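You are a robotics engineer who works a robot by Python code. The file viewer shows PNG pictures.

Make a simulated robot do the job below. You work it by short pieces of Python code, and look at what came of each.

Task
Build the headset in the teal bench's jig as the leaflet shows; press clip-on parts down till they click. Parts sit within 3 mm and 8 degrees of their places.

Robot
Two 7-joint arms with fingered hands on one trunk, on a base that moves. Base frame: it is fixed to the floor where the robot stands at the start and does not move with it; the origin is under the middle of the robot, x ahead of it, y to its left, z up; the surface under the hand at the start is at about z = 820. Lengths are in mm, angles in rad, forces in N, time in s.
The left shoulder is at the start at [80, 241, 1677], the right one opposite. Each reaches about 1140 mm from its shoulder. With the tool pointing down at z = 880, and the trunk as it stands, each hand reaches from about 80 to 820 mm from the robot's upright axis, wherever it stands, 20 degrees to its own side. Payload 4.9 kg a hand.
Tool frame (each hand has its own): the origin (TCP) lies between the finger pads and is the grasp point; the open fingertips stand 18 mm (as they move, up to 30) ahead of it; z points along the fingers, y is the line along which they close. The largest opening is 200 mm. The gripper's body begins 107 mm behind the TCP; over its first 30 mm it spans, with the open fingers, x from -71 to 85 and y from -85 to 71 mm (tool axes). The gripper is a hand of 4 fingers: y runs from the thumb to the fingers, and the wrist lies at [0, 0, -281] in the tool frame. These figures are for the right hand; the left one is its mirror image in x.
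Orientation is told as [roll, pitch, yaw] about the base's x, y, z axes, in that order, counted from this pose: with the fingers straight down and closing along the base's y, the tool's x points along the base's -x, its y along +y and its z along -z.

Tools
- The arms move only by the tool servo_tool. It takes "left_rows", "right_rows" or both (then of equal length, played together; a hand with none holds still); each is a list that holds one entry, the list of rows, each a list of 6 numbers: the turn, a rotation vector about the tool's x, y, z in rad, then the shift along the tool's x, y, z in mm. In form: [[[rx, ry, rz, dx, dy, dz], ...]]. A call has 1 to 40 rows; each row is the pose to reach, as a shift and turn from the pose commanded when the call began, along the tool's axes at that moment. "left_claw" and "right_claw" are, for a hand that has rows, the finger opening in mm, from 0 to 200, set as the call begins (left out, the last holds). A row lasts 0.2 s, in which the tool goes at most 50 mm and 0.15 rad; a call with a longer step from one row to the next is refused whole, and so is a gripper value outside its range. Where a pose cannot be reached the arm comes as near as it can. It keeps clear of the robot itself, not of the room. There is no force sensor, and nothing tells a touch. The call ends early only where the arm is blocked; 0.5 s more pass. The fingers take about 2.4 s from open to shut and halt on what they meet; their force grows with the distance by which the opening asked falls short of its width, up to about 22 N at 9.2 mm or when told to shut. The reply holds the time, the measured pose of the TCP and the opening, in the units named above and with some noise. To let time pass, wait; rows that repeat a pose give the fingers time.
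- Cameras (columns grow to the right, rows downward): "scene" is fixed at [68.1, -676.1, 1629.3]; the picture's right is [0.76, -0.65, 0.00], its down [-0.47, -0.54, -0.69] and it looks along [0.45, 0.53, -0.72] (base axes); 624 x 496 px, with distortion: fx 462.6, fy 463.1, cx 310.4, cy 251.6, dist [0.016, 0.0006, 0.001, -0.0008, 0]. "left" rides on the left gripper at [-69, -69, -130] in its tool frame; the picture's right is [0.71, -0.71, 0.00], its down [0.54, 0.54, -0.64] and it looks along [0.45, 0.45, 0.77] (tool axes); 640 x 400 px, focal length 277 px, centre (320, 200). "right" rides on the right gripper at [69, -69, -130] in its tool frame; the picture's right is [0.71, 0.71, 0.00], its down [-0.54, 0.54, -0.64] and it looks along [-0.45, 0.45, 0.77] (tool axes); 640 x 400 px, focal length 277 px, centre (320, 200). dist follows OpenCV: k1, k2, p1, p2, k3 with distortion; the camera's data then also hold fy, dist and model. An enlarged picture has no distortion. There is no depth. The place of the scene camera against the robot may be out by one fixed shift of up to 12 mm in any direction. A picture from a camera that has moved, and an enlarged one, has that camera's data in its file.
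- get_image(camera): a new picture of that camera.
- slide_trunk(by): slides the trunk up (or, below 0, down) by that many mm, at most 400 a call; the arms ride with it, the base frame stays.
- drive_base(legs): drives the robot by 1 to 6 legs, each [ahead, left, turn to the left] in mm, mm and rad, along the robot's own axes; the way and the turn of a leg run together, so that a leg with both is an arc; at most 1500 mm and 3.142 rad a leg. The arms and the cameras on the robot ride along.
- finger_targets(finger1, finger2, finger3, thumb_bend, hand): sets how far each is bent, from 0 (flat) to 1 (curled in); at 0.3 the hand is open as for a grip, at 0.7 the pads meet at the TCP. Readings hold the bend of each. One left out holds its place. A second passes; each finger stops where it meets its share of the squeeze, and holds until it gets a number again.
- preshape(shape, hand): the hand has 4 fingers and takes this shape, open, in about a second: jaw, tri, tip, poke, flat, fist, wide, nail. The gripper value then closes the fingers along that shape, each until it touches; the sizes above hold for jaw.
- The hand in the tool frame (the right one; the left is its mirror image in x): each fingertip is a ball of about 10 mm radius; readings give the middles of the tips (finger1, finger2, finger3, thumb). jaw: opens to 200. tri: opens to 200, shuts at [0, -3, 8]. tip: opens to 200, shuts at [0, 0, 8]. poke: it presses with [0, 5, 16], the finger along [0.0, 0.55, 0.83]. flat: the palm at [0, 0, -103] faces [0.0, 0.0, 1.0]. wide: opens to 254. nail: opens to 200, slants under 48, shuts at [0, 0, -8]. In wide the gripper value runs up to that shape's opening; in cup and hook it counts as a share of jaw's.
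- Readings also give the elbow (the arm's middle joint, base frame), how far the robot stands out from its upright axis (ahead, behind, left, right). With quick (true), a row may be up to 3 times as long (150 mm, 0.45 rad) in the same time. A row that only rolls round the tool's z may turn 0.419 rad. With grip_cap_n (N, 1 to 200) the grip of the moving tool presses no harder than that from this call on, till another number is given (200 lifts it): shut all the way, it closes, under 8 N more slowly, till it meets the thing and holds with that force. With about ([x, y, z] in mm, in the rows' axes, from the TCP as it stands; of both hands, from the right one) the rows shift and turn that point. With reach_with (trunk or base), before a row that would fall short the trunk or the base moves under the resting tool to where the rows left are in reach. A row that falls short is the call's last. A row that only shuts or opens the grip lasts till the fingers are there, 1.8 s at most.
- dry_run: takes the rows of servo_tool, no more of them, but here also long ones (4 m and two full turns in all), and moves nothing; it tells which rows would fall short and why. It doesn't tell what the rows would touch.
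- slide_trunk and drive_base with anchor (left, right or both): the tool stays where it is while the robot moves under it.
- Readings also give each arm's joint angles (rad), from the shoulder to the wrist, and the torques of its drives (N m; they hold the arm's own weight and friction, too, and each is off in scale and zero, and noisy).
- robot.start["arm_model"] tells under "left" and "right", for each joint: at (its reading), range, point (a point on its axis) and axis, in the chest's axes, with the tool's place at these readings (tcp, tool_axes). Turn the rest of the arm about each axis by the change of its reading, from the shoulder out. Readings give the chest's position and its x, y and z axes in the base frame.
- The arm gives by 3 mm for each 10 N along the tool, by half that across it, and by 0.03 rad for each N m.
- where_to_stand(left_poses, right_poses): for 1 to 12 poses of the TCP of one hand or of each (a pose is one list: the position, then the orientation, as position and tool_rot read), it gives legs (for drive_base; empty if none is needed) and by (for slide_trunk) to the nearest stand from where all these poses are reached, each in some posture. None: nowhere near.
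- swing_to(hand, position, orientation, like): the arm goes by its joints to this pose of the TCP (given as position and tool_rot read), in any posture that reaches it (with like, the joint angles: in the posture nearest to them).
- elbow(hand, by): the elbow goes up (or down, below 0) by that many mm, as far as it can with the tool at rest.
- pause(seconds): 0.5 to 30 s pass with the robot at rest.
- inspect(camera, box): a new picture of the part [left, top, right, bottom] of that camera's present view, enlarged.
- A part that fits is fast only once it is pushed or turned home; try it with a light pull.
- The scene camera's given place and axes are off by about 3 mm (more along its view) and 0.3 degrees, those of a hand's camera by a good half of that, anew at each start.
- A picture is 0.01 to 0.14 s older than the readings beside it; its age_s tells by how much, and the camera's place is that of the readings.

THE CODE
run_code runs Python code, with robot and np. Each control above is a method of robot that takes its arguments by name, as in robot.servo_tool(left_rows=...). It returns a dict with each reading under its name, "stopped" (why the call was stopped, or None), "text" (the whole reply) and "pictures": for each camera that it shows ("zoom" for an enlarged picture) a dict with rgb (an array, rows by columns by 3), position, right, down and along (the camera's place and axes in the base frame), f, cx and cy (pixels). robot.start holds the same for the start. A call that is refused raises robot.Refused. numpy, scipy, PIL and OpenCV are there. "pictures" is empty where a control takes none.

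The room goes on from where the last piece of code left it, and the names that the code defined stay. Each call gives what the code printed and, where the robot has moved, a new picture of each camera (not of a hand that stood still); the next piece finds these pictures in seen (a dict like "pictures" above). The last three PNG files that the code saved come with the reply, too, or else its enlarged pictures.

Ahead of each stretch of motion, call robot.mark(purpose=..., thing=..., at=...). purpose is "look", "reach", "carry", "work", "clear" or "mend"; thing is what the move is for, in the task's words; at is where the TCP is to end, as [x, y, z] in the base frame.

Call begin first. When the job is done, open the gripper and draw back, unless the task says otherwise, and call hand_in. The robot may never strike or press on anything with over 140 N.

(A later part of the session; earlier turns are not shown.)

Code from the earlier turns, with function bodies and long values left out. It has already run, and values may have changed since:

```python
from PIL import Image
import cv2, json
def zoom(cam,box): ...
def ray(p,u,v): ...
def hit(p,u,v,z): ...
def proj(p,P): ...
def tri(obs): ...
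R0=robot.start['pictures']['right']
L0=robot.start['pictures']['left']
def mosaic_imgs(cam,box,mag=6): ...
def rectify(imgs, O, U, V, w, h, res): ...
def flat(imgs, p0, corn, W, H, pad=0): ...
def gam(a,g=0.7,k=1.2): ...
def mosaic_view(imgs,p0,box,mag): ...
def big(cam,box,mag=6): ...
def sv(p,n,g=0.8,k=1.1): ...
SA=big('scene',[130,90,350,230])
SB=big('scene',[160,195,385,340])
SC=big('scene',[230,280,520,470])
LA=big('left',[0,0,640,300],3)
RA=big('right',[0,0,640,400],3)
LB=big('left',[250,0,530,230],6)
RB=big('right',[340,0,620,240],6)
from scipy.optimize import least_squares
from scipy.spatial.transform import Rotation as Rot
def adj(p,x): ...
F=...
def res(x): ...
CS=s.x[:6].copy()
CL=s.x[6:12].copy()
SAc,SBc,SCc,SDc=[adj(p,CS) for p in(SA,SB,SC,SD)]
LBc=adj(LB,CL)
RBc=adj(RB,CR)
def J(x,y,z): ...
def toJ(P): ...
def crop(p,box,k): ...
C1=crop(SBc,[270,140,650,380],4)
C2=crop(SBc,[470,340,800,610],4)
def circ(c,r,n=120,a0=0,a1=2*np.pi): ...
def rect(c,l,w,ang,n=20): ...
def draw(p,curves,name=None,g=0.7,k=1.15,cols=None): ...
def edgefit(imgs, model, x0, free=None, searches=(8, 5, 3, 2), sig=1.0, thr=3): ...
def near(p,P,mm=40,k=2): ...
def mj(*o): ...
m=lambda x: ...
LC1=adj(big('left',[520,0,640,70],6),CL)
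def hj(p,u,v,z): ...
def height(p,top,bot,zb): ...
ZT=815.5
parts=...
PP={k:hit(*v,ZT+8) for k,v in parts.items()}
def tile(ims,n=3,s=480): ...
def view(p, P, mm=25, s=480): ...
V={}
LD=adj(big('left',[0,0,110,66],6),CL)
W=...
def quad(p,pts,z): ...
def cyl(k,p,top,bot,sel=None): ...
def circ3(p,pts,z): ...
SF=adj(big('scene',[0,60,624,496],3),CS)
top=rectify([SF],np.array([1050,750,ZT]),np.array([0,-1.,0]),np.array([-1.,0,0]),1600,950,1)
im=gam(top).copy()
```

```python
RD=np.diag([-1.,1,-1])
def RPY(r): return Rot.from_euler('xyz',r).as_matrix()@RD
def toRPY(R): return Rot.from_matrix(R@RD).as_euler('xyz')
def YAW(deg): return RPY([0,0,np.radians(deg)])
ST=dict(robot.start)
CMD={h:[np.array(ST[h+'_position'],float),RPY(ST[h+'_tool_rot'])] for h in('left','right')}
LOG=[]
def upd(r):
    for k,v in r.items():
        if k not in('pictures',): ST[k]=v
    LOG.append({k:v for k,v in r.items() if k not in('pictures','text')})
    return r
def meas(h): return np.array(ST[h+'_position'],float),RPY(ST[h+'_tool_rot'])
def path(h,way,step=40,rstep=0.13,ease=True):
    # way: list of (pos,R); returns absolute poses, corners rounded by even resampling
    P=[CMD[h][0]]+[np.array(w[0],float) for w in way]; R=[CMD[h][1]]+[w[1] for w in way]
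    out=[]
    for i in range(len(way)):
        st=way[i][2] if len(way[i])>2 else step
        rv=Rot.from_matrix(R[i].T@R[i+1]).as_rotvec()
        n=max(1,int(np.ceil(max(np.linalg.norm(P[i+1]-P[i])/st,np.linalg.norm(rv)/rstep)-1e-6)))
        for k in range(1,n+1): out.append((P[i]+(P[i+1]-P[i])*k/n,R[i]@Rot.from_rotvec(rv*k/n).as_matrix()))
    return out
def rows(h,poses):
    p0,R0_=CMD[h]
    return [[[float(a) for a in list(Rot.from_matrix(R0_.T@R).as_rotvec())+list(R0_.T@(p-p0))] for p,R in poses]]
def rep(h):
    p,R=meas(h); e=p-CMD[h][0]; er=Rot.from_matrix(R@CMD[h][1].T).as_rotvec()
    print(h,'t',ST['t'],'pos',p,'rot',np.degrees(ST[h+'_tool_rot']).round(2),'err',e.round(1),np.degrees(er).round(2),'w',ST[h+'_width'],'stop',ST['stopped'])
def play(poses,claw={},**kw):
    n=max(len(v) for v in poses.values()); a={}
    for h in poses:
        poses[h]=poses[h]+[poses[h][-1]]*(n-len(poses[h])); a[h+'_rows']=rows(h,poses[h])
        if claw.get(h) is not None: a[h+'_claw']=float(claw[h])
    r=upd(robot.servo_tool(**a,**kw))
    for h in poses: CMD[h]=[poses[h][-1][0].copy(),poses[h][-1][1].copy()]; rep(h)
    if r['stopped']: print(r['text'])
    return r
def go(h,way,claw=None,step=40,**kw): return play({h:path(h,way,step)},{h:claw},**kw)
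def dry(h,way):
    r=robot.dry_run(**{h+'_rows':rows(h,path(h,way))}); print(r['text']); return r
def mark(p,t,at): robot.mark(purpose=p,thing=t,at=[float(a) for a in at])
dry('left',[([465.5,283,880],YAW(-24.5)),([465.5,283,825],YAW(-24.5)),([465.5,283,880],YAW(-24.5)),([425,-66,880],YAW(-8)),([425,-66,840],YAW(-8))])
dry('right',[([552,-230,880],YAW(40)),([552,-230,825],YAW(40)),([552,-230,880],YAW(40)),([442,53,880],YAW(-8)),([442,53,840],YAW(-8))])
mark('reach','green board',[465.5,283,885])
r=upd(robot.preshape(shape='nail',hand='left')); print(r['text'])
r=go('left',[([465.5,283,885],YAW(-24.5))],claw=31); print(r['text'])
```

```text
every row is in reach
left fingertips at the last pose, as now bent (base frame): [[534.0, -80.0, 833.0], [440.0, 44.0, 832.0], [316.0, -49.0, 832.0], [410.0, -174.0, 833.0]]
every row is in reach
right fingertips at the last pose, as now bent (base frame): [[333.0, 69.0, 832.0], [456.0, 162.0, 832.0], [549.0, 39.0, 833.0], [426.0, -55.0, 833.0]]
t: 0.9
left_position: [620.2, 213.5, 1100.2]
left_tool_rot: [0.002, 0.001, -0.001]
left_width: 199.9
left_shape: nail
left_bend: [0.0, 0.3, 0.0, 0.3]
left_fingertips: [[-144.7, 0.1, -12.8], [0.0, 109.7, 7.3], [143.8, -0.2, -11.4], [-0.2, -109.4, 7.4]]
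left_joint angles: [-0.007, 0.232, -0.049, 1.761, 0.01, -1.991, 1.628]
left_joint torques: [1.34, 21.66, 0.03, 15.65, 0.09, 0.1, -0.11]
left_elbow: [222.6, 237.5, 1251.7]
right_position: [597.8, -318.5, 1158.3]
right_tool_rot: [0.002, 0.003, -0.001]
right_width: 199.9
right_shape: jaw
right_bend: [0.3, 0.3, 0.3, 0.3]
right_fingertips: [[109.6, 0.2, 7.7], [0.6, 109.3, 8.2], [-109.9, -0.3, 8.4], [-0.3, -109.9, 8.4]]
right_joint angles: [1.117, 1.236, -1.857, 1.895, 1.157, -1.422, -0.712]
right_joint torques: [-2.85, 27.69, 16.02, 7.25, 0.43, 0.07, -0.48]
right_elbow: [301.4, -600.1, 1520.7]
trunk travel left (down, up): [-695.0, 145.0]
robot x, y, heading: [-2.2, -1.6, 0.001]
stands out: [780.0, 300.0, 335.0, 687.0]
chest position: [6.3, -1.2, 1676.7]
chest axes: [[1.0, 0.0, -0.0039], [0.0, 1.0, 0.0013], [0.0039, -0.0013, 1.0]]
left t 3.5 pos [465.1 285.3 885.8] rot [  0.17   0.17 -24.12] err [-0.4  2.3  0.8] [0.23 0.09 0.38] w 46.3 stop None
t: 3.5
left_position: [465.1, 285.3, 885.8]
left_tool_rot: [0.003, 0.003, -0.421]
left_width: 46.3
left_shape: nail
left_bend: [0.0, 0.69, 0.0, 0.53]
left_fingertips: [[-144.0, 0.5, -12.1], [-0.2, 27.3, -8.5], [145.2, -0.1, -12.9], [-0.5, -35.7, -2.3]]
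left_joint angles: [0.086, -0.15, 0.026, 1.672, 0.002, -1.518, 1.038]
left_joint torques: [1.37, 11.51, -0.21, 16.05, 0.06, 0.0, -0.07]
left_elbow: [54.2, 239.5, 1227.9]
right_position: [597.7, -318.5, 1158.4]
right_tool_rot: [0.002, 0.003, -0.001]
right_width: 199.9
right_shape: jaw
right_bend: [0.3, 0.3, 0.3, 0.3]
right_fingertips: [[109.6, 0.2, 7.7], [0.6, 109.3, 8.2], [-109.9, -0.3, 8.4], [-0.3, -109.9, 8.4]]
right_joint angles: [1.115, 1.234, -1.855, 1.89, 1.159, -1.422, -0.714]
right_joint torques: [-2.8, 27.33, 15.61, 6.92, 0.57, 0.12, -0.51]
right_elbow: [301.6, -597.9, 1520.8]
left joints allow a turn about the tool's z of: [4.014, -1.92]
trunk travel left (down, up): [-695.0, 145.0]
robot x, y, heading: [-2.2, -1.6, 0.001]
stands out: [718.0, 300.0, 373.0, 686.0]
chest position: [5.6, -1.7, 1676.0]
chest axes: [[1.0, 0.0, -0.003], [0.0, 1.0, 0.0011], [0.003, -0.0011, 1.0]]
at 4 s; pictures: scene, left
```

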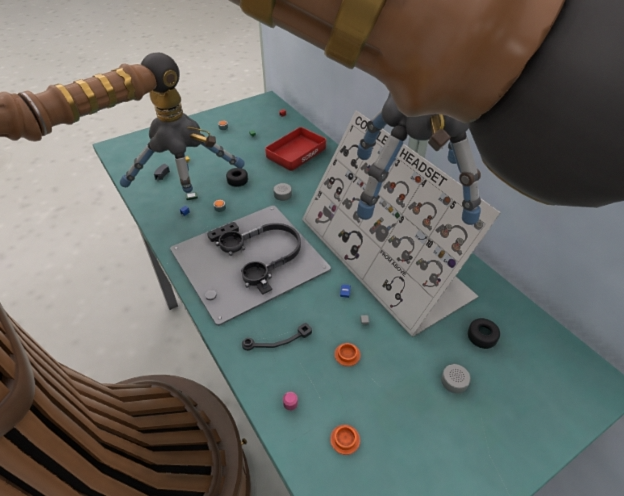

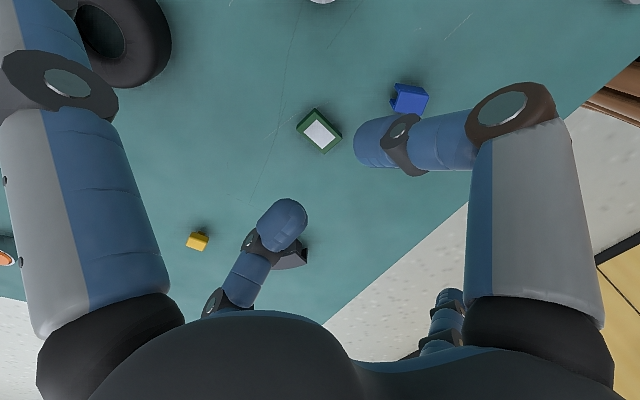

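```python
import time
def camtool(h):
    p=robot.start['pictures'][h]; P=np.array(robot.start[h+'_position']);R=RPY(robot.start[h+'_tool_rot'])
    sx=-1 if h=='left' else 1
    return R.T@(p['position']-P), R.T@np.stack([p['right'],p['down'],p['along']],1)
CT={h:camtool(h) for h in('left','right')}
print(CT)
def tcp_of(p,h):
    Rc=np.stack([p['right'],p['down'],p['along']],1); R=Rc@CT[h][1].T
    return p['position']-R@CT[h][0],R
for i in range(3):
    p=robot.get_image(camera='left')['pictures']['left']; P,R=tcp_of(p,'left'); print(P,np.degrees(toRPY(R))); time.sleep(.5)
r=upd(robot.pause(seconds=0.5)); print(r['text'][:420])
L1=big('left',[200,60,470,300],5); sv(L1,'a')
S1=adj(big('scene',[105,90,265,220],6),CS); sv(S1,'b')
```

```text
{'left': (array([ -69.239,  -68.571, -129.707]), array([[ 0.707,  0.542,  0.454],
       [-0.707,  0.543,  0.453],
       [-0.001, -0.642,  0.767]])), 'right': (array([  67.157,  -70.567, -127.733]), array([[ 0.708, -0.541, -0.454],
       [ 0.706,  0.542,  0.456],
       [-0.001, -0.643,  0.766]]))}
[465.453 284.125 885.481] [  0.29    0.039 -24.149]
[465.453 284.125 885.481] [  0.29    0.039 -24.149]
[465.453 284.125 885.481] [  0.29    0.039 -24.149]
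t: 4.5
left_position: [465.3, 285.2, 885.7]
left_tool_rot: [0.003, 0.003, -0.421]
left_width: 30.8
left_shape: nail
left_bend: [0.0, 0.7, 0.0, 0.59]
left_fingertips: [[-144.0, 0.5, -12.1], [-0.6, 24.5, -7.9], [146.3, 0.0, -13.8], [0.3, -25.2, -6.4]]
left_joint angles: [0.086, -0.148, 0.026, 1.67, 0.002, -1.518, 1.038]
left_joint torques: [1.56, 11.34, -0.36, 15.87, 0.0, 0.05, -0.05]
left_elbow: [54.2, 239.5, 1227.9]
at 4 s; pictures: scene, left, a.png, b.png
```

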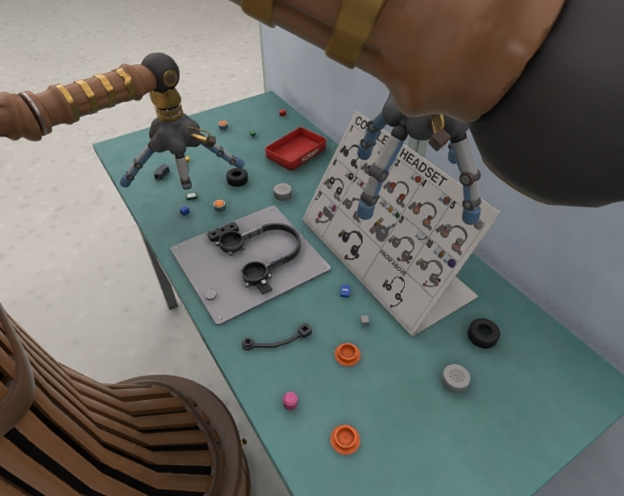

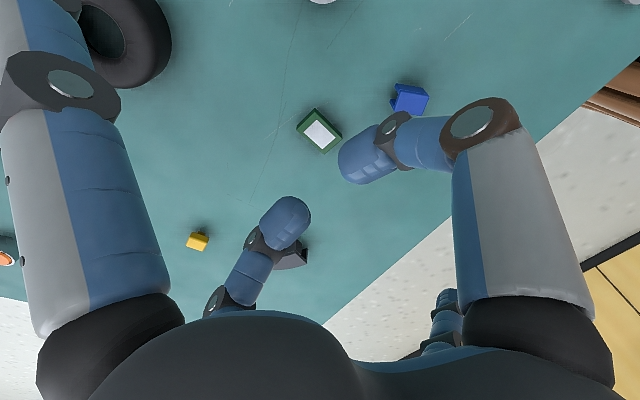

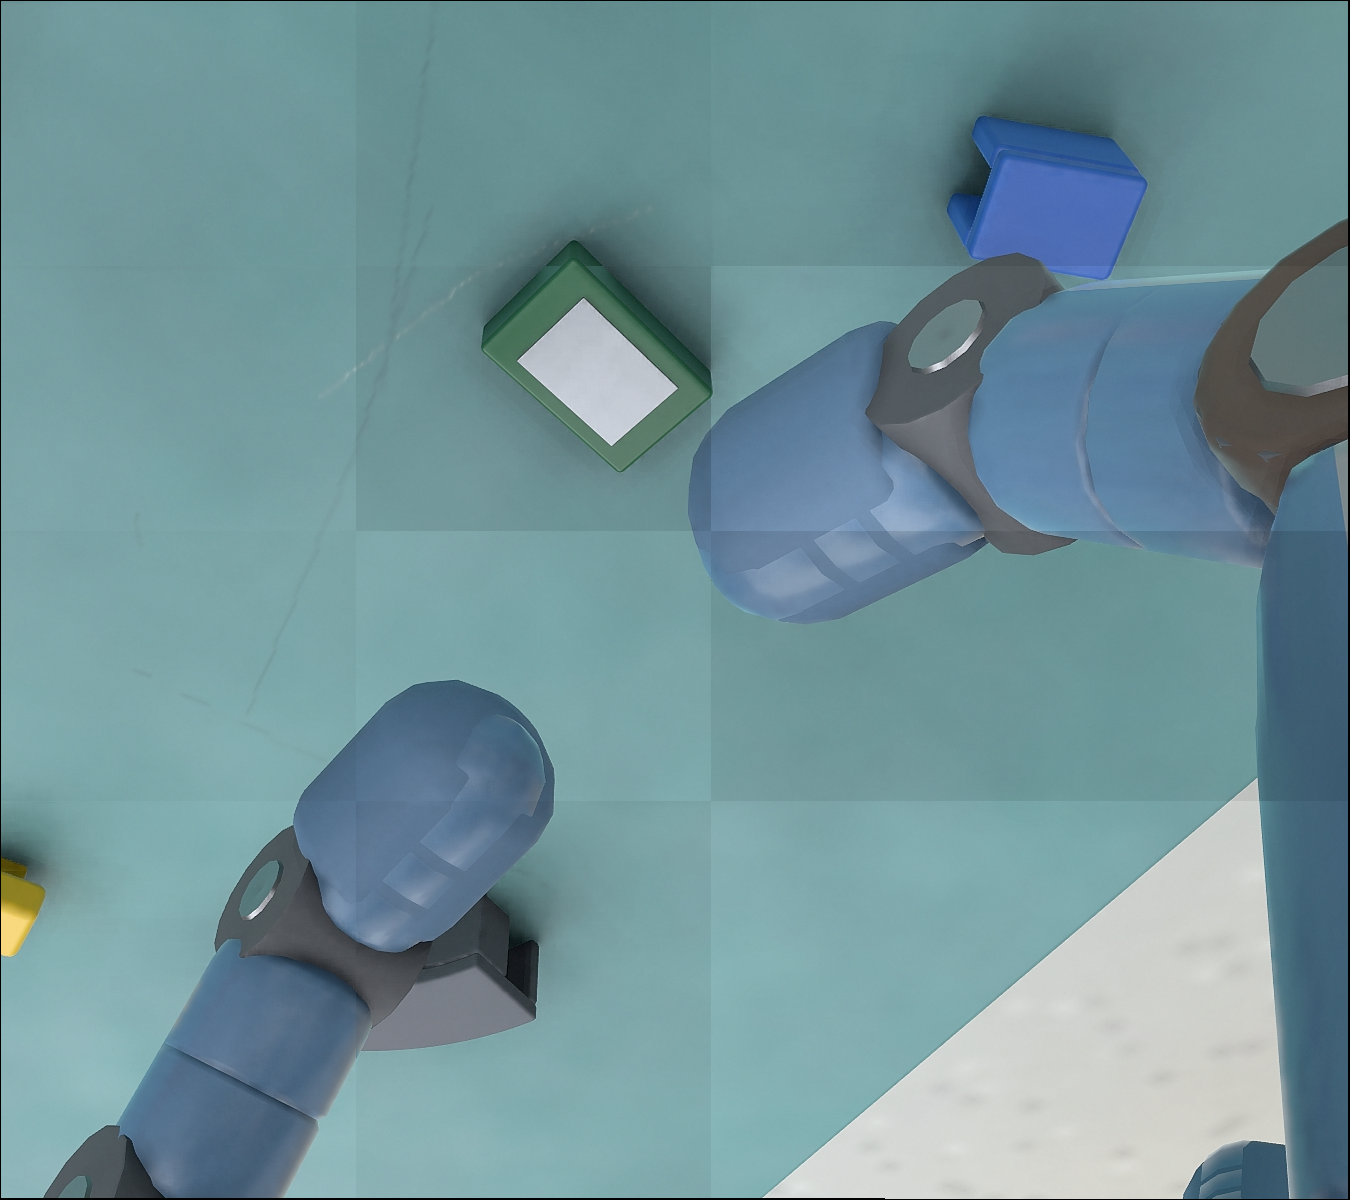

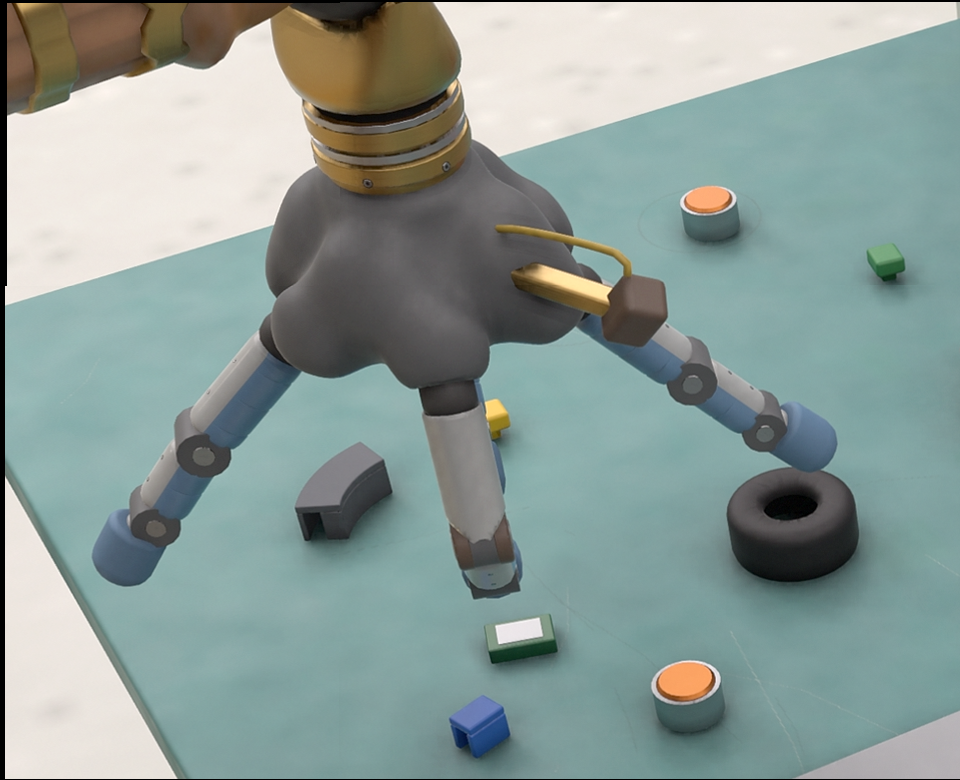

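```python
P,R=meas('left'); print(R.T@(L1['position']-P), np.degrees(Rot.from_matrix(R.T@np.stack([L1['right'],L1['down'],L1['along']],1)@CT['left'][1].T).as_rotvec()))
print(tcp_of(L1,'left')[0])
p=seen['left']; print(p['position'],L1['position'],p['age_s'])
lab1=[(584,297),(679,388),(612,446),(517,360)]
labW=[(237,156),(286,310),(158,348),(107,196)]
labV=[(326,158),(341,241),(147,276),(133,194)]
for a,b in zip(lab1,labW): print(tri([(L1,*a),(W['brd'],*b)]))
for a,b in zip(lab1,[labV[1],labV[2],labV[3],labV[0]]): print('s',tri([(L1,*a),(V['brd'],*b)]))
print('scratch',tri([(L1,319,397),(LBc,483,932)]), tri([(L1,652,208),(LBc,611,909)]))
print(quad(L1,lab1,824),quad(W['brd'],labW,824),quad(V['brd'],labV,824))
```

```text
[ -69.491  -69.782 -129.519] [-0.116 -0.134  0.031]
[465.453 284.125 885.481]
[ 500.4  192.6 1014.8] [ 500.4  192.6 1014.8] 0.045
(array([473.051, 272.056, 825.866]), [0.1, 0.1])
(array([454.5  , 280.832, 824.866]), [0.1, 0.1])
(array([460.436, 293.467, 825.054]), [0.0, 0.0])
(array([478.935, 284.57 , 826.084]), [0.1, 0.1])
s (array([472.345, 273.655, 822.21 ]), [0.3, 0.3])
s (array([453.897, 281.922, 822.393]), [0.1, 0.1])
s (array([459.804, 295.042, 822.114]), [0.0, 0.0])
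s (array([478.307, 286.628, 822.17 ]), [0.3, 0.3])
scratch (array([505.038, 306.026, 817.348]), [0.1, 0.1]) (array([456.73 , 286.955, 758.051]), [7.1, 7.1])
(array([466.5, 283.3, 824. ]), np.float64(20.3), np.float64(155.4), np.float64(14.1), np.float64(65.4)) (array([465.9, 283.3, 824. ]), np.float64(19.9), np.float64(154.8), np.float64(13.9), np.float64(65.0)) (array([465.1, 282.4, 824. ]), np.float64(14.1), np.float64(-114.6), np.float64(20.0), np.float64(155.9))
at 4 s; pictures: none, as the robot has not moved
```

```python
c40,s40=np.cos(np.radians(40)),np.sin(np.radians(40)); q=np.sqrt(.5)
NOM={'left':(np.array([-69,-69,-130.]),np.array([[q,-q,0],[q*c40,q*c40,-s40],[q*s40,q*s40,c40]]).T),
     'right':(np.array([69,-69,-130.]),np.array([[q,q,0],[-q*c40,q*c40,-s40],[-q*s40,q*s40,c40]]).T)}
def tcp_of(p,h):
    Rc=np.stack([p['right'],p['down'],p['along']],1); U,_,Vt=np.linalg.svd(Rc); R=U@Vt@NOM[h][1].T
    return p['position']-R@NOM[h][0],R
for h in('left','right'):
    for p,st in((robot.start['pictures'][h],robot.start),(robot.get_image(camera=h)['pictures'][h],ST)):
        P,R=tcp_of(p,h); print(h,P.round(1),toRPY(R).round(4),st[h+'_position'],st[h+'_tool_rot'])
print(CMD['left'][0],toRPY(CMD['left'][1]))
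print(robot.start['text'][:100]); 
P,R=tcp_of(L1,'left')
def intool(p,u,v,P,R,axis,val):
    o,d=ray(p,u,v); o=R.T@(o-P); d=R.T@d; return (o+d*(val-o[axis])/d[axis]).round(1)
for uv in[(204,455),(155,529),(693,383),(765,433),(126,555),(810,440),(283,348),(600,322)]: print(uv,intool(S1,*uv,P,R,1,-12),intool(S1,*uv,P,R,1,0))
T=lambda v:P+R@np.array(v,float)
def ball(p,c,r=10):
    d=c-p['position'];d/=np.linalg.norm(d);a=np.cross(d,[0,0,1]);a/=np.linalg.norm(a);b=np.cross(d,a);t=np.linspace(0,2*np.pi,40)[:,None]
    return c+r*(np.cos(t)*a+np.sin(t)*b)
draw(L1,[ball(L1,T(v)) for v in ST['left_fingertips']],'a');draw(S1,[ball(S1,T(v)) for v in ST['left_fingertips']],'b');
```

```text
left [ 620.8  213.5 1099.3] [ 0.     0.001 -0.001] [620.5, 213.3, 1099.7] [0.002, 0.001, -0.001]
left [465.8 284.2 885. ] [ 0.003  0.    -0.421] [465.3, 285.2, 885.7] [0.003, 0.003, -0.421]
right [ 599.8 -320.  1156.2] [0.001 0.001 0.   ] [598.1, -318.6, 1158.4] [0.0, 0.001, -0.001]
right [ 599.6 -319.8 1156.1] [0.002 0.002 0.   ] [597.8, -318.5, 1158.4] [0.002, 0.003, -0.001]
[465.5 283.  885. ] [ 0.     0.    -0.428]
t: 0.0
left_position: [620.5, 213.3, 1099.7]
left_tool_rot: [0.002, 0.001, -0.001]
left_width: 199.9
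(204, 455) [105.8 -12.  -64.2] [107.4   0.  -56.2]
(155, 529) [133.8 -12.  -32.7] [135.8   0.  -24.3]
(693, 383) [-94.8 -12.  -59.7] [-95.6   0.  -51.6]
(765, 433) [-121.8  -12.   -28.5] [-122.9    0.   -20.1]
(126, 555) [148.4 -12.  -22.4] [150.5   0.  -13.9]
(810, 440) [-140.8  -12.   -20.9] [-142.1    0.   -12.4]
(283, 348) [  63.7  -12.  -107.6] [  64.8    0.  -100.2]
(600, 322) [-61.4 -12.  -96.2] [-61.8   0.  -88.6]
at 4 s; pictures: a.png, b.png
```

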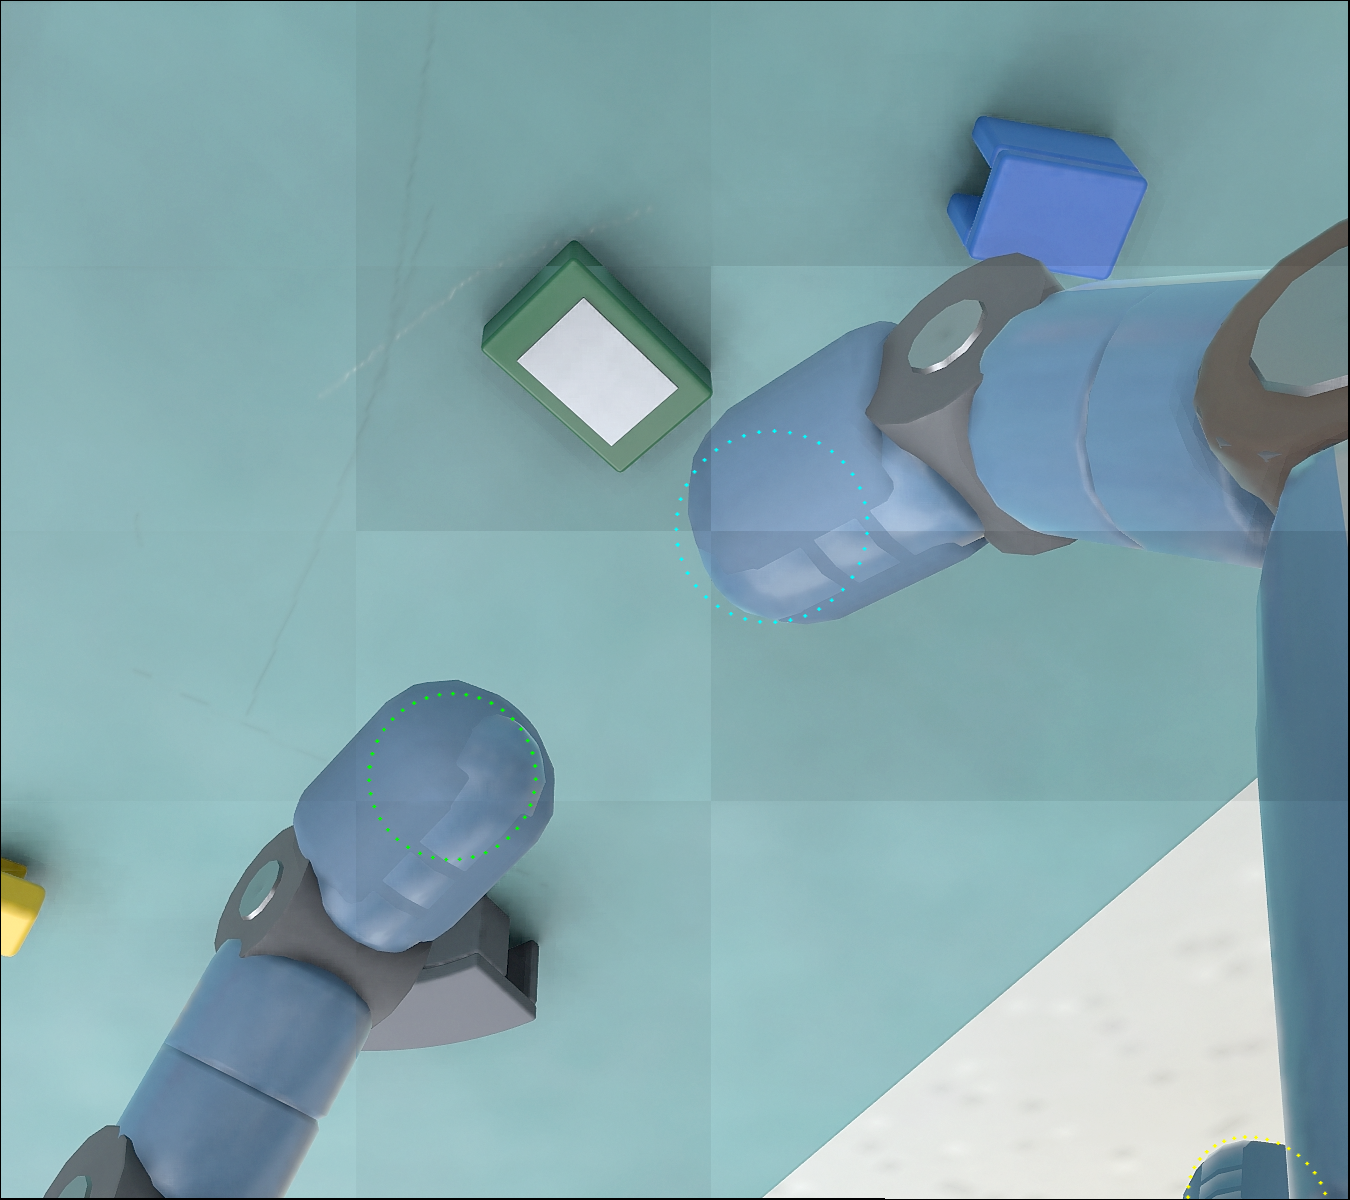

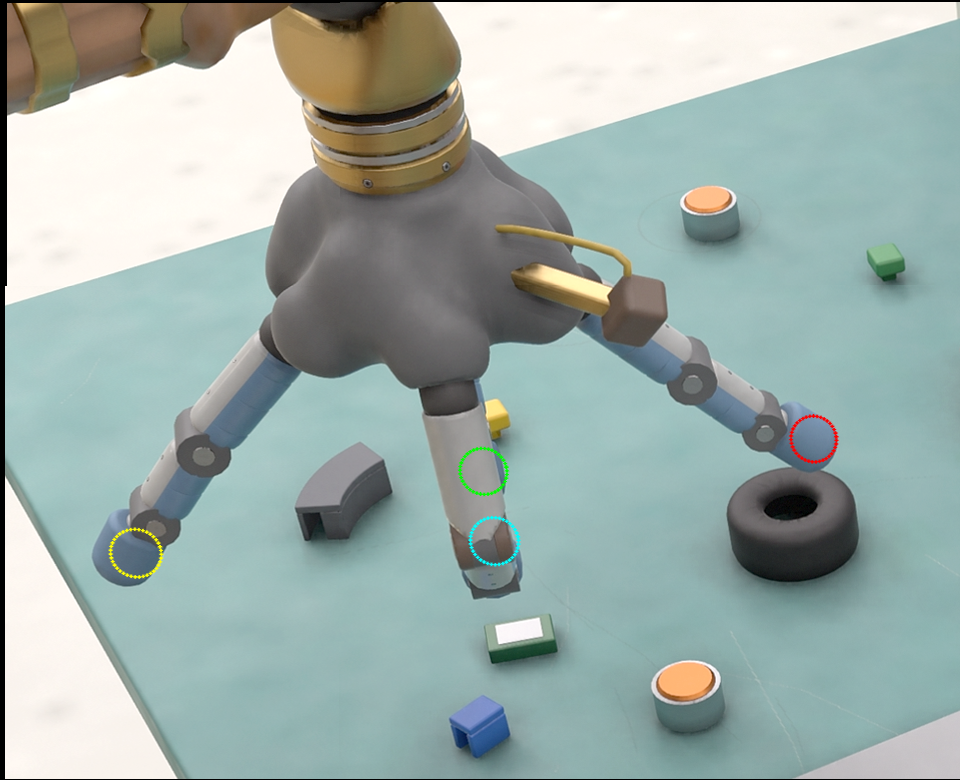

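```python
def adjh(p,x):
    Rc=np.stack([p['right'],p['down'],p['along']],1); U,_,Vt=np.linalg.svd(Rc); Rc=U@Vt
    q=dict(p); q['position']=p['position']+Rc@x[:3]; Rn=Rc@Rot.from_rotvec(x[3:6]).as_matrix()
    q['right'],q['down'],q['along']=Rn.T; return q
def raw(p,base):
    q=dict(p)
    for k in('position','right','down','along'): q[k]=base[k]
    return q
OBS=[]
for n in F:
    for k,p,u,v in F[n]: OBS.append((n,k,p,u,v))
Wb=raw(W['brd'],LB);Vb=raw(V['brd'],SA); S1r=raw(S1,SA)
for i,(a,b,c) in enumerate(zip(lab1,labW,[labV[1],labV[2],labV[3],labV[0]])):
    OBS+=[('lab%d'%i,'l',L1,*a),('lab%d'%i,'l',Wb,*b),('lab%d'%i,'s',Vb,*c)]
OBS+=[('scr2','l',L1,319,397),('scr2','l',LB,483,932)]
OBS+=[('pad1','l',L1,537,1018),('pad1','l',raw(W['pad'],LB),416,351),('pad1','s',raw(V['pad'],SA),89,293)]
LE=big('left',[0,0,640,400],2); sv(LE,'a')
SE=big('scene',[340,80,500,240],6); sv(SE,'b')
```

```text
at 4 s; pictures: a.png, b.png
```

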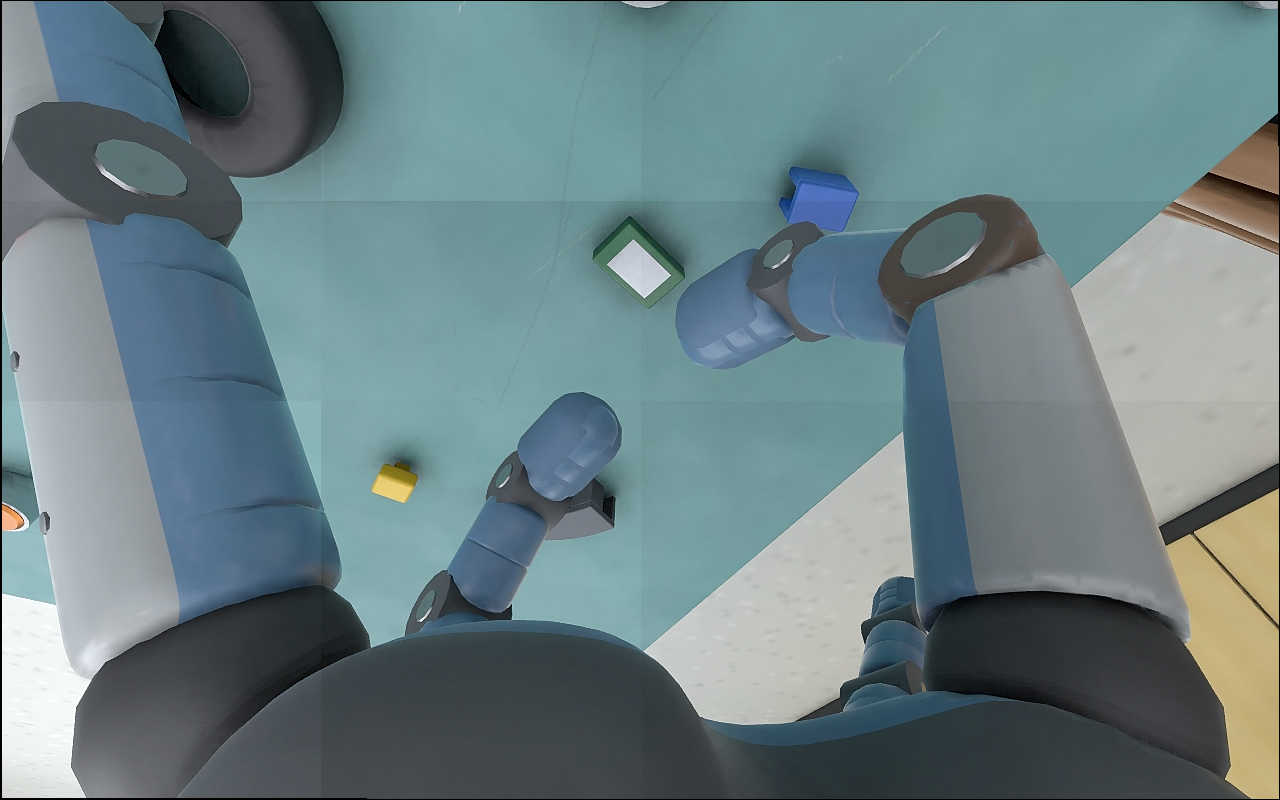

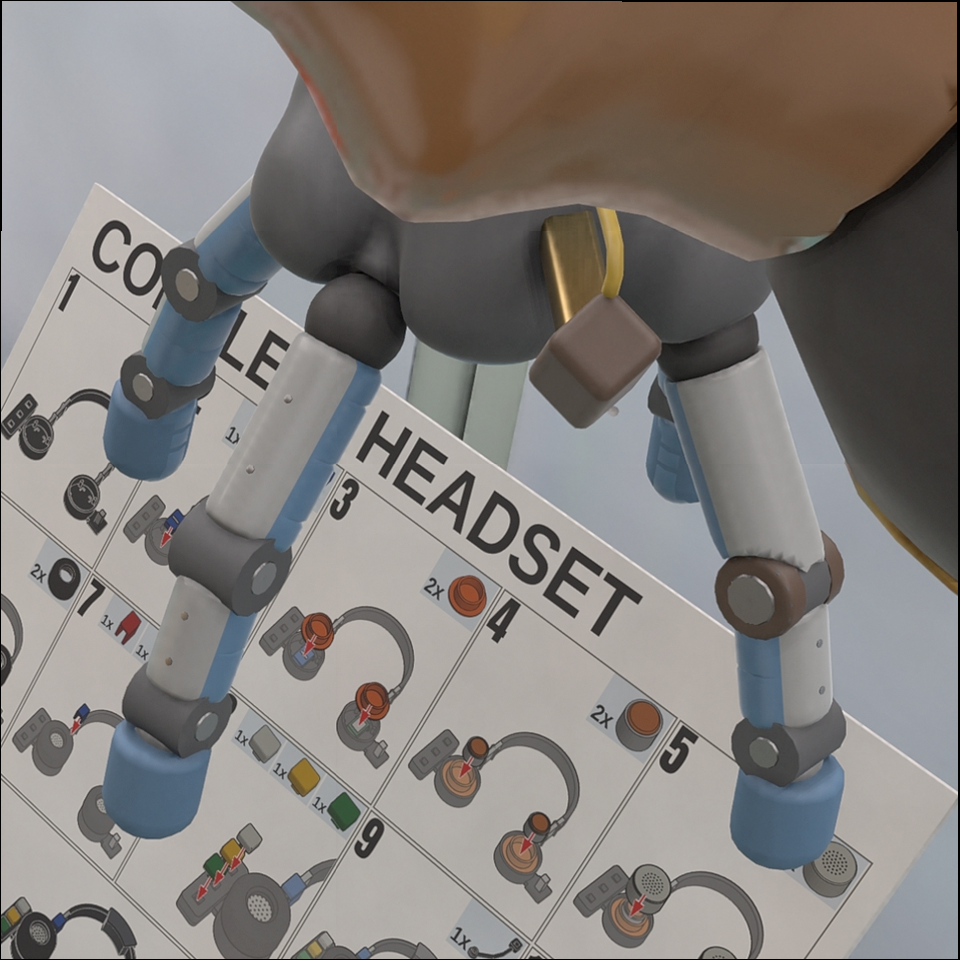

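```python
HP=[ # hand, tcp-picture, camkey, pic, u,v, radial dir, side dir, type
('right',R0,'s',SE,187,285,(0,1),(1,0),'m'),('right',R0,'s',SE,143,386,(0,1),(1,0),'d'),
('right',R0,'s',SE,263,577,(1,0),(0,-1),'m'),('right',R0,'s',SE,206,726,(1,0),(0,-1),'d'),
('right',R0,'s',SE,751,600,(0,-1),(1,0),'t'),('right',R0,'s',SE,764,752,(0,-1),(1,0),'d'),
('right',R0,'r',RA,1640,271,(1,0),(0,-1),'m'),('right',R0,'r',RA,1552,76,(1,0),(0,-1),'d'),
('right',R0,'r',RA,281,270,(0,-1),(1,0),'t'),('right',R0,'r',RA,360,72,(0,-1),(1,0),'d'),
('right',R0,'r',RA,1315,840,(0,1),(1,0),'d'),('right',R0,'r',RA,602,840,(-1,0),(0,-1),'d'),('right',R0,'r',RA,566,985,(-1,0),(0,-1),'m'),
('left',L0,'l',LA,297,279,(-1,0),(0,-1),'m'),('left',L0,'l',LA,381,84,(-1,0),(0,-1),'d'),
('left',L0,'l',LA,1639,279,(0,-1),(-1,0),'t'),('left',L0,'l',LA,1562,81,(0,-1),(-1,0),'d'),
('left',L0,'l',LA,606,842,(0,1),(-1,0),'d'),('left',L0,'l',LA,1318,842,(1,0),(0,-1),'d'),
('left',L0,'s',SA,440,63,(0,1),(0,0),'skip'),
('left',L1,'s',S1r,204,455,(1,0),(0,-1),'M'),('left',L1,'s',S1r,693,383,(-1,0),(0,-1),'M'),
('left',L1,'s',S1r,155,529,(1,0),(0,-1),'D'),('left',L1,'s',S1r,765,433,(-1,0),(0,-1),'D'),
('left',L1,'l',LE,141,168,(-1,0),(0,-1),'M'),
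('left',L0,'s',SA,440,63,(1,0),(0,-1),'d'),('left',L0,'s',SA,808,75,(0,-1),(1,0),'d')]
HP=[h for h in HP if h[-1]!='skip']
def camx(k,p,x): return adj(p,x[0:6]) if k=='s' else adjh(p,x[6:12] if k=='l' else x[12:18])
def runBA(et=1.5,sig=1.5,verbose=True):
    names=sorted({o[0] for o in OBS}); ix={n:i for i,n in enumerate(names)}
    NP=18+6+11
    def res(x):
        out=[];Ps=x[NP:].reshape(-1,3)
        cache={}
        for n,k,p,u,v in OBS:
            if id(p) not in cache: cache[id(p)]=camx(k,p,x)
            out+=list((proj(cache[id(p)],Ps[ix[n]])-[u,v])/sig)
        g=x[24:35]
        geo={'m':(g[0],g[1],g[2]),'t':(g[0],g[3],g[2]),'d':(g[4],g[5],g[6]),'M':(g[7],g[1],g[8]),'D':(g[9],g[5],g[10])}
        for h,pt,k,p,u,v,rd,sd,t in HP:
            P,R=tcp_of(pt,h); r_,w_,z_=geo[t]; e=x[18:21] if h=='left' else x[21:24]
            X=P+R@(e+np.array([rd[0]*r_+sd[0]*w_,rd[1]*r_+sd[1]*w_,z_]))
            if id(p) not in cache: cache[id(p)]=camx(k,p,x)
            c=cache[id(p)]; sc=((X-c['position'])@c['along'])/c['f']
            out+=list((proj(c,X)-[u,v])*sc/0.5)
        out+=list(x[0:3]/8)+list(x[3:6]/0.005)+list(x[6:9]/1.5)+list(x[9:12]/0.003)+list(x[12:15]/1.5)+list(x[15:18]/0.003)+list(x[18:24]/et)
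        for gr in(['A','B','C','D'],['h1','h2','h3'],['lab0','lab1','lab2','lab3'],['scr','scr2']):
            zs=np.array([Ps[ix[n],2] for n in gr]); out+=list((zs-zs.mean())/0.1)
        return np.array(out)
    x0=np.concatenate([np.zeros(24),[90,12,-50,13,108,11,-12,100,-62,128,-30]]+[tri([o[2:] for o in OBS if o[0]==n])[0] for n in names])
    s=least_squares(res,x0,x_scale='jac',loss='soft_l1')
    if verbose:
        print(s.x[:24].reshape(4,6),s.x[24:35],s.cost)
        print({n:s.x[NP+3*i:NP+3*i+3].round(1).tolist() for i,n in enumerate(names)})
        print(s.fun[:2*len(OBS)].round(1)); print(s.fun[2*len(OBS):2*len(OBS)+2*len(HP)].round(1))
    return s,{n:s.x[NP+3*i:NP+3*i+3].copy() for i,n in enumerate(names)}
s,Pts=runBA(1.5)
s2,Pts2=runBA(0.05)
```

```text
[[  4.27    3.933 -12.797   0.003  -0.      0.001]
 [ -0.019  -1.195  -1.315   0.002   0.001  -0.002]
 [  0.723  -0.213  -0.283  -0.      0.002  -0.001]
 [  0.667  -1.187   0.144   0.409   0.752  -0.144]] [ 93.403  11.086 -57.086  11.566 107.016  10.308 -17.992  98.476 -61.806 126.341 -32.701] 40.572207429501056
{'A': [337.3, 129.3, 826.2], 'B': [597.8, 93.0, 826.3], 'BL': [631.8, 11.0, 825.8], 'C': [564.5, -148.4, 826.3], 'D': [303.9, -111.7, 826.2], 'bat': [553.5, -229.8, 827.1], 'brd': [468.1, 279.5, 827.5], 'dr1': [501.0, 189.9, 838.3], 'gr1': [659.3, 124.8, 842.5], 'gry': [526.6, -315.8, 833.4], 'h1': [474.5, 94.0, 838.2], 'h2': [450.8, 97.4, 838.1], 'h3': [426.8, 100.9, 838.2], 'lab0': [474.0, 269.1, 827.5], 'lab1': [455.9, 277.4, 827.5], 'lab2': [461.7, 290.0, 827.5], 'lab3': [479.8, 281.7, 827.6], 'pad1': [430.2, 414.2, 838.6], 'peg': [450.5, -91.9, 833.2], 'scr': [645.1, 212.9, 819.1], 'scr2': [505.7, 302.9, 819.1], 'yel': [541.3, 430.0, 833.2]}
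[-0.1 -0.3  0.1 -0.1 -0.3  0.8 -0.2 -0.4  0.5  0.1 -0.2  0.6 -0.1  0.3 -0.1 -1.  -0.1 -0.3 -0.4 -0.2 -0.3 -0.2  0.2  0.9  0.2  0.6 -0.1 -0.   0.
 -0.   0.3  0.2 -0.   0.2  1.2  0.7 -0.1  0.8  0.5  0.3 -0.1  0.2  0.6 -0.   0.1  0.3 -0.1 -0.  -0.  -0.1 -0.2 -0.3 -0.2 -0.2  0.7  0.2  0.4  0.1
 -1.6 -0.1 -0.  -0.4 -0.4 -1.  -0.4 -0.7  0.3 -0.2 -0.2 -0.3 -0.3 -0.2 -0.4 -0.2  0.5 -0.  -0.2 -0.6 -0.3 -0.4  0.3  0.5  0.1 -0.3  0.2 -0.3 -0.9
  0.  -0.1  1.1 -0.   0.1  0.1 -0.1 -1.2  0.2  0.5 -0.3 -0.4  0. ]
[ 0.3 -0.4 -0.5 -0.2 -0.   0.4 -0.4  0.1  1.2  0.2  0.1  0.2 -0.6  0.3  0.5  0.1  0.3 -0.8  0.8  0.3  0.3 -0.1 -0.8 -0.3 -0.4  0.9  1.5  0.1  0.3
 -0.1  0.4  0.  -0.5  1.4  0.8 -0.2  1.1  0.4  8.   5.3  0.1 -0.5  6.7  0.7  1.2 -4.6 -1.5  0.4 -0.9 -0.6 -0.1  0.3]
[[  1.978   2.351 -13.031   0.004  -0.002   0.   ]
 [ -1.097  -0.802  -1.351   0.004   0.001  -0.003]
 [  0.031  -0.782  -0.509  -0.001   0.001  -0.001]
 [  0.002  -0.007   0.002   0.      0.004  -0.002]] [ 93.694  11.052 -56.905  11.589 107.358  10.253 -17.617  98.528 -61.269 126.377 -31.591] 43.1816488269604
{'A': [337.9, 129.9, 825.1], 'B': [598.9, 93.6, 825.1], 'BL': [632.7, 10.7, 825.4], 'C': [565.3, -148.6, 825.1], 'D': [304.2, -111.7, 825.1], 'bat': [554.1, -230.3, 826.3], 'brd': [469.1, 280.4, 826.7], 'dr1': [501.9, 190.6, 837.5], 'gr1': [660.3, 124.7, 842.1], 'gry': [527.1, -316.4, 832.4], 'h1': [475.3, 94.6, 837.1], 'h2': [451.6, 97.9, 837.1], 'h3': [427.5, 101.5, 837.1], 'lab0': [475.0, 269.9, 826.7], 'lab1': [456.9, 278.2, 826.7], 'lab2': [462.7, 290.8, 826.7], 'lab3': [480.8, 282.5, 826.8], 'pad1': [431.2, 415.1, 838.0], 'peg': [451.0, -92.1, 832.2], 'scr': [646.3, 213.7, 818.5], 'scr2': [506.8, 303.7, 818.5], 'yel': [542.4, 430.8, 832.9]}
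[-0.  -0.3  0.1  0.  -0.6  1.2 -0.2 -0.4  0.4  0.2 -0.3  0.9 -0.2  0.4  0.  -1.1 -0.  -0.3 -0.4 -0.3 -0.3 -0.2  0.2  1.2  0.2  0.8 -0.2 -0.1  0.
 -0.1  0.3  0.2 -0.   0.2  1.2  0.7 -0.1  0.8  0.4  0.3 -0.1  0.2  0.5 -0.   0.1  0.3 -0.2 -0.1  0.  -0.1 -0.2 -0.3 -0.2 -0.2  0.6  0.2  0.4  0.1
 -1.9 -0.2 -0.  -0.4 -0.4 -0.8 -0.3 -0.6  0.4  0.  -0.2 -0.5 -0.3 -0.2 -0.4 -0.1  0.6 -0.  -0.2 -0.7 -0.3 -0.4  0.3  0.5  0.1 -0.3  0.4 -0.1 -1.
 -0.1 -0.1  1.   0.   0.1  0.  -0.2 -1.2 -0.1  0.4  0.2 -0.2  0.2]
[ 0.3 -0.2 -0.5  0.2  0.1  0.2 -0.4  0.1  1.4  0.1  0.4  0.2 -0.6  0.3  0.5 -0.   0.1 -0.7  0.6  0.4  0.2 -0.3 -0.5 -0.5 -0.2  0.9  1.1 -0.1  0.1
 -0.1  0.1 -0.1 -0.8  1.5  0.5 -0.   0.7  0.9  8.9  4.6  0.3 -0.9  7.9  0.6  1.2 -4.1 -0.8  0.3 -2.  -0.8 -0.8  0.3]
at 4 s; pictures: none, as the robot has not moved
```

```python
HP=[h for h in HP if not(h[1] is L1 and h[6]==(1,0))]
s,Pts=runBA(0.7,verbose=False); print(s.x[:24].reshape(4,6),s.cost); print({k:Pts[k].round(1).tolist() for k in('A','B','C','D','scr','brd','bat','h2')})
CAL=s.x[:24].copy()
KEY={'scene':'s','left':'l','right':'r'}
def cal(p,cam): 
    q=camx(KEY[cam],p,CAL); q['raw']={k:p[k] for k in('position','right','down','along')}; q['cam']=cam; return q
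def recal(p,base,cam): return cal(raw(p,base),cam)
JO=np.mean([Pts[n] for n in'ABCD'],0); d=Pts['B']-Pts['A']+Pts['C']-Pts['D']; JA=np.arctan2(d[1],d[0]); print(JO,np.degrees(JA))
ZT=Pts['scr'][2]
L1c=cal(L1,'left'); print(quad(L1c,lab1,ZT+8.3))
SAc,SBc,SCc=[cal(p,'scene') for p in(SA,SB,SC)]; LBc=cal(LB,'left');RBc=cal(RB,'right'); LC1=recal(LC1,L0,'left')
xr,e=edgefit([SBc,LC1,RBc],m,list(hit(recal(C2,SA,'scene'),391,460,ZT+26))+[28.9,25.9],searches=(4,3,2));print(toJ(xr[:3]),xr,e)
xl,e=edgefit([SBc,LBc],m,list(hit(recal(C1,SA,'scene'),623,502,ZT+26))+[28.9,25.9],searches=(4,3,2));print(toJ(xl[:3]),xl,e)
PP={k:hit(cal({'A':SA,'B':SB,'C':SC}['A' if v[0]['cx']==SA['cx'] else 'B' if v[0]['cx']==SB['cx'] else 'C'],'scene'),v[1],v[2],ZT+8) for k,v in parts.items()}
print({k:v.round(0).tolist() for k,v in PP.items()})
print(circ3(recal(W['cu1'],LB,'left'),[(268,172),(184,255),(268,333),(354,252)],ZT+24))
```

```text
[[  3.397   3.558 -10.194   0.002   0.002  -0.   ]
 [ -0.23   -1.016  -0.827   0.003  -0.     -0.002]
 [  0.288  -0.089  -0.348   0.001   0.002  -0.001]
 [  0.051  -0.7     0.298   0.303   0.239  -0.298]] 15.19059480817498
{'A': [337.0, 130.2, 824.9], 'B': [597.9, 93.4, 824.9], 'C': [564.5, -148.5, 824.9], 'D': [303.1, -111.4, 824.9], 'scr': [645.4, 213.5, 817.8], 'brd': [468.2, 280.5, 826.2], 'bat': [553.5, -229.9, 825.5], 'h2': [450.6, 98.0, 837.0]}
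[450.608  -9.057 824.943] -8.05536718123728
(array([468. , 280.5, 826.1]), np.float64(20.1), np.float64(155.5), np.float64(14.0), np.float64(65.4))
[-15.098 -60.388 843.429] [427.197 -66.733 843.429  29.057  26.017] (0.26, 440, 472)
[-15.159  59.78  843.252] [443.975  52.258 843.252  29.033  25.974] (0.25, 326, 342)
{'bat': [552.0, -232.0, 826.0], 'brd': [466.0, 277.0, 826.0], 'yel': [542.0, 435.0, 826.0], 'grn': [775.0, 423.0, 826.0], 'gry': [528.0, -315.0, 826.0], 'blu': [422.0, 236.0, 826.0], 'red': [924.0, 458.0, 826.0], 'pad': [460.0, 428.0, 826.0], 'dr1': [502.0, 195.0, 826.0], 'dr2': [731.0, 525.0, 826.0], 'gr1': [663.0, 130.0, 826.0], 'gr2': [561.0, -521.0, 826.0], 'cu1': [608.0, 267.0, 826.0], 'cu2': [687.0, -497.0, 826.0], 'ba1': [443.0, -351.0, 826.0], 'ba2': [325.0, -467.0, 826.0], 'pnk': [298.0, -352.0, 826.0], 'hub': [417.0, -253.0, 826.0], 'mic': [310.0, -203.0, 826.0]}
(array([604.9, 259.5, 841.8]), np.float64(25.1))
at 4 s; pictures: none, as the robot has not moved
```

```python
ZT=818.3
def now(h):
    p=robot.get_image(camera=h)['pictures'][h]; P,R=tcp_of(p,h)
    return P+R@(CAL[18:21] if h=='left' else CAL[21:24]),R
OFF={}
def sync(h,pr=True):
    P,R=now(h); OFF[h]=(P-CMD[h][0],R@CMD[h][1].T)
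    if pr: print(h,'now',P.round(2),np.degrees(toRPY(R)).round(2),'off',OFF[h][0].round(2),np.degrees(Rot.from_matrix(OFF[h][1]).as_rotvec()).round(2))
    return P,R
def A(h,P,R,*st): return (np.array(P,float)-OFF[h][0],OFF[h][1].T@R)+tuple(st)
def look(cam,P,mm=40,s=900,mag=None):
    # enlarged square view round the point P, calibrated
    p=cal(robot.get_image(camera=cam)['pictures'][cam],cam); p.pop('dist',None); p.pop('fy',None)
    u,v=proj(p,P); hh=p['f']*mm/((np.array(P)-p['position'])@p['along'])
    Wd,Hd=(624,496) if cam=='scene' else (640,400)
    mag=mag or min(6,max(2,s/(2*hh)))
    box=[int(max(0,u-hh-2)),int(max(0,v-hh-2)),int(min(Wd,u+hh+3)),int(min(Hd,v+hh+3))]
    w,h_=Wd/mag,Hd/mag
    if box[2]-box[0]<w: x=int(np.clip(u-w/2,0,Wd-w)); box[0],box[2]=x,int(x+w)
    if box[3]-box[1]<h_: y=int(np.clip(v-h_/2,0,Hd-h_)); box[1],box[3]=y,int(y+h_)
    q=cal(big(cam,box,mag),cam)
    return view(q,P,mm,s)
def tips(h): print(h,'w',ST[h+'_width'],ST[h+'_fingertips'],ST[h+'_bend'])
sync('left');sync('right')
mark('reach','green board',[468,280.5,824])
go('left',[A('left',[468,280.5,850],YAW(-29.5),18),A('left',[468,280.5,824.3],YAW(-29.5),9)]); tips('left')
P,R=sync('left')
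a=look('left',P,45); sv(a,'a'); b=look('scene',P+[40,-20,0],130,900); sv(b,'b')
```

```text
left now [465.49 283.58 884.75] [  0.19   0.01 -24.15] off [-0.01  0.58 -0.25] [ 0.18 -0.07  0.35]
right now [ 599.29 -319.58 1156.39] [0.12 0.13 0.  ] off [ 1.19 -0.98 -2.01] [0.12 0.08 0.06]
left t 5.9 pos [466.7 280.4 825. ] rot [ -0.29  -0.11 -29.97] err [-1.3  0.5  0.4] [-0.13 -0.03 -0.12] w 30.0 stop None
left w 30.0 [[-144.0, 0.5, -12.1], [-0.1, 25.3, -8.1], [146.3, 0.0, -13.8], [-0.1, -25.1, -8.2]] [0.0, 0.7, 0.0, 0.59]
left now [466.08 279.11 823.91] [ -0.27  -0.06 -30.07] off [-1.93 -0.81 -0.64] [-0.08  0.01 -0.22]
at 6 s; pictures: scene, left, a.png, b.png
```

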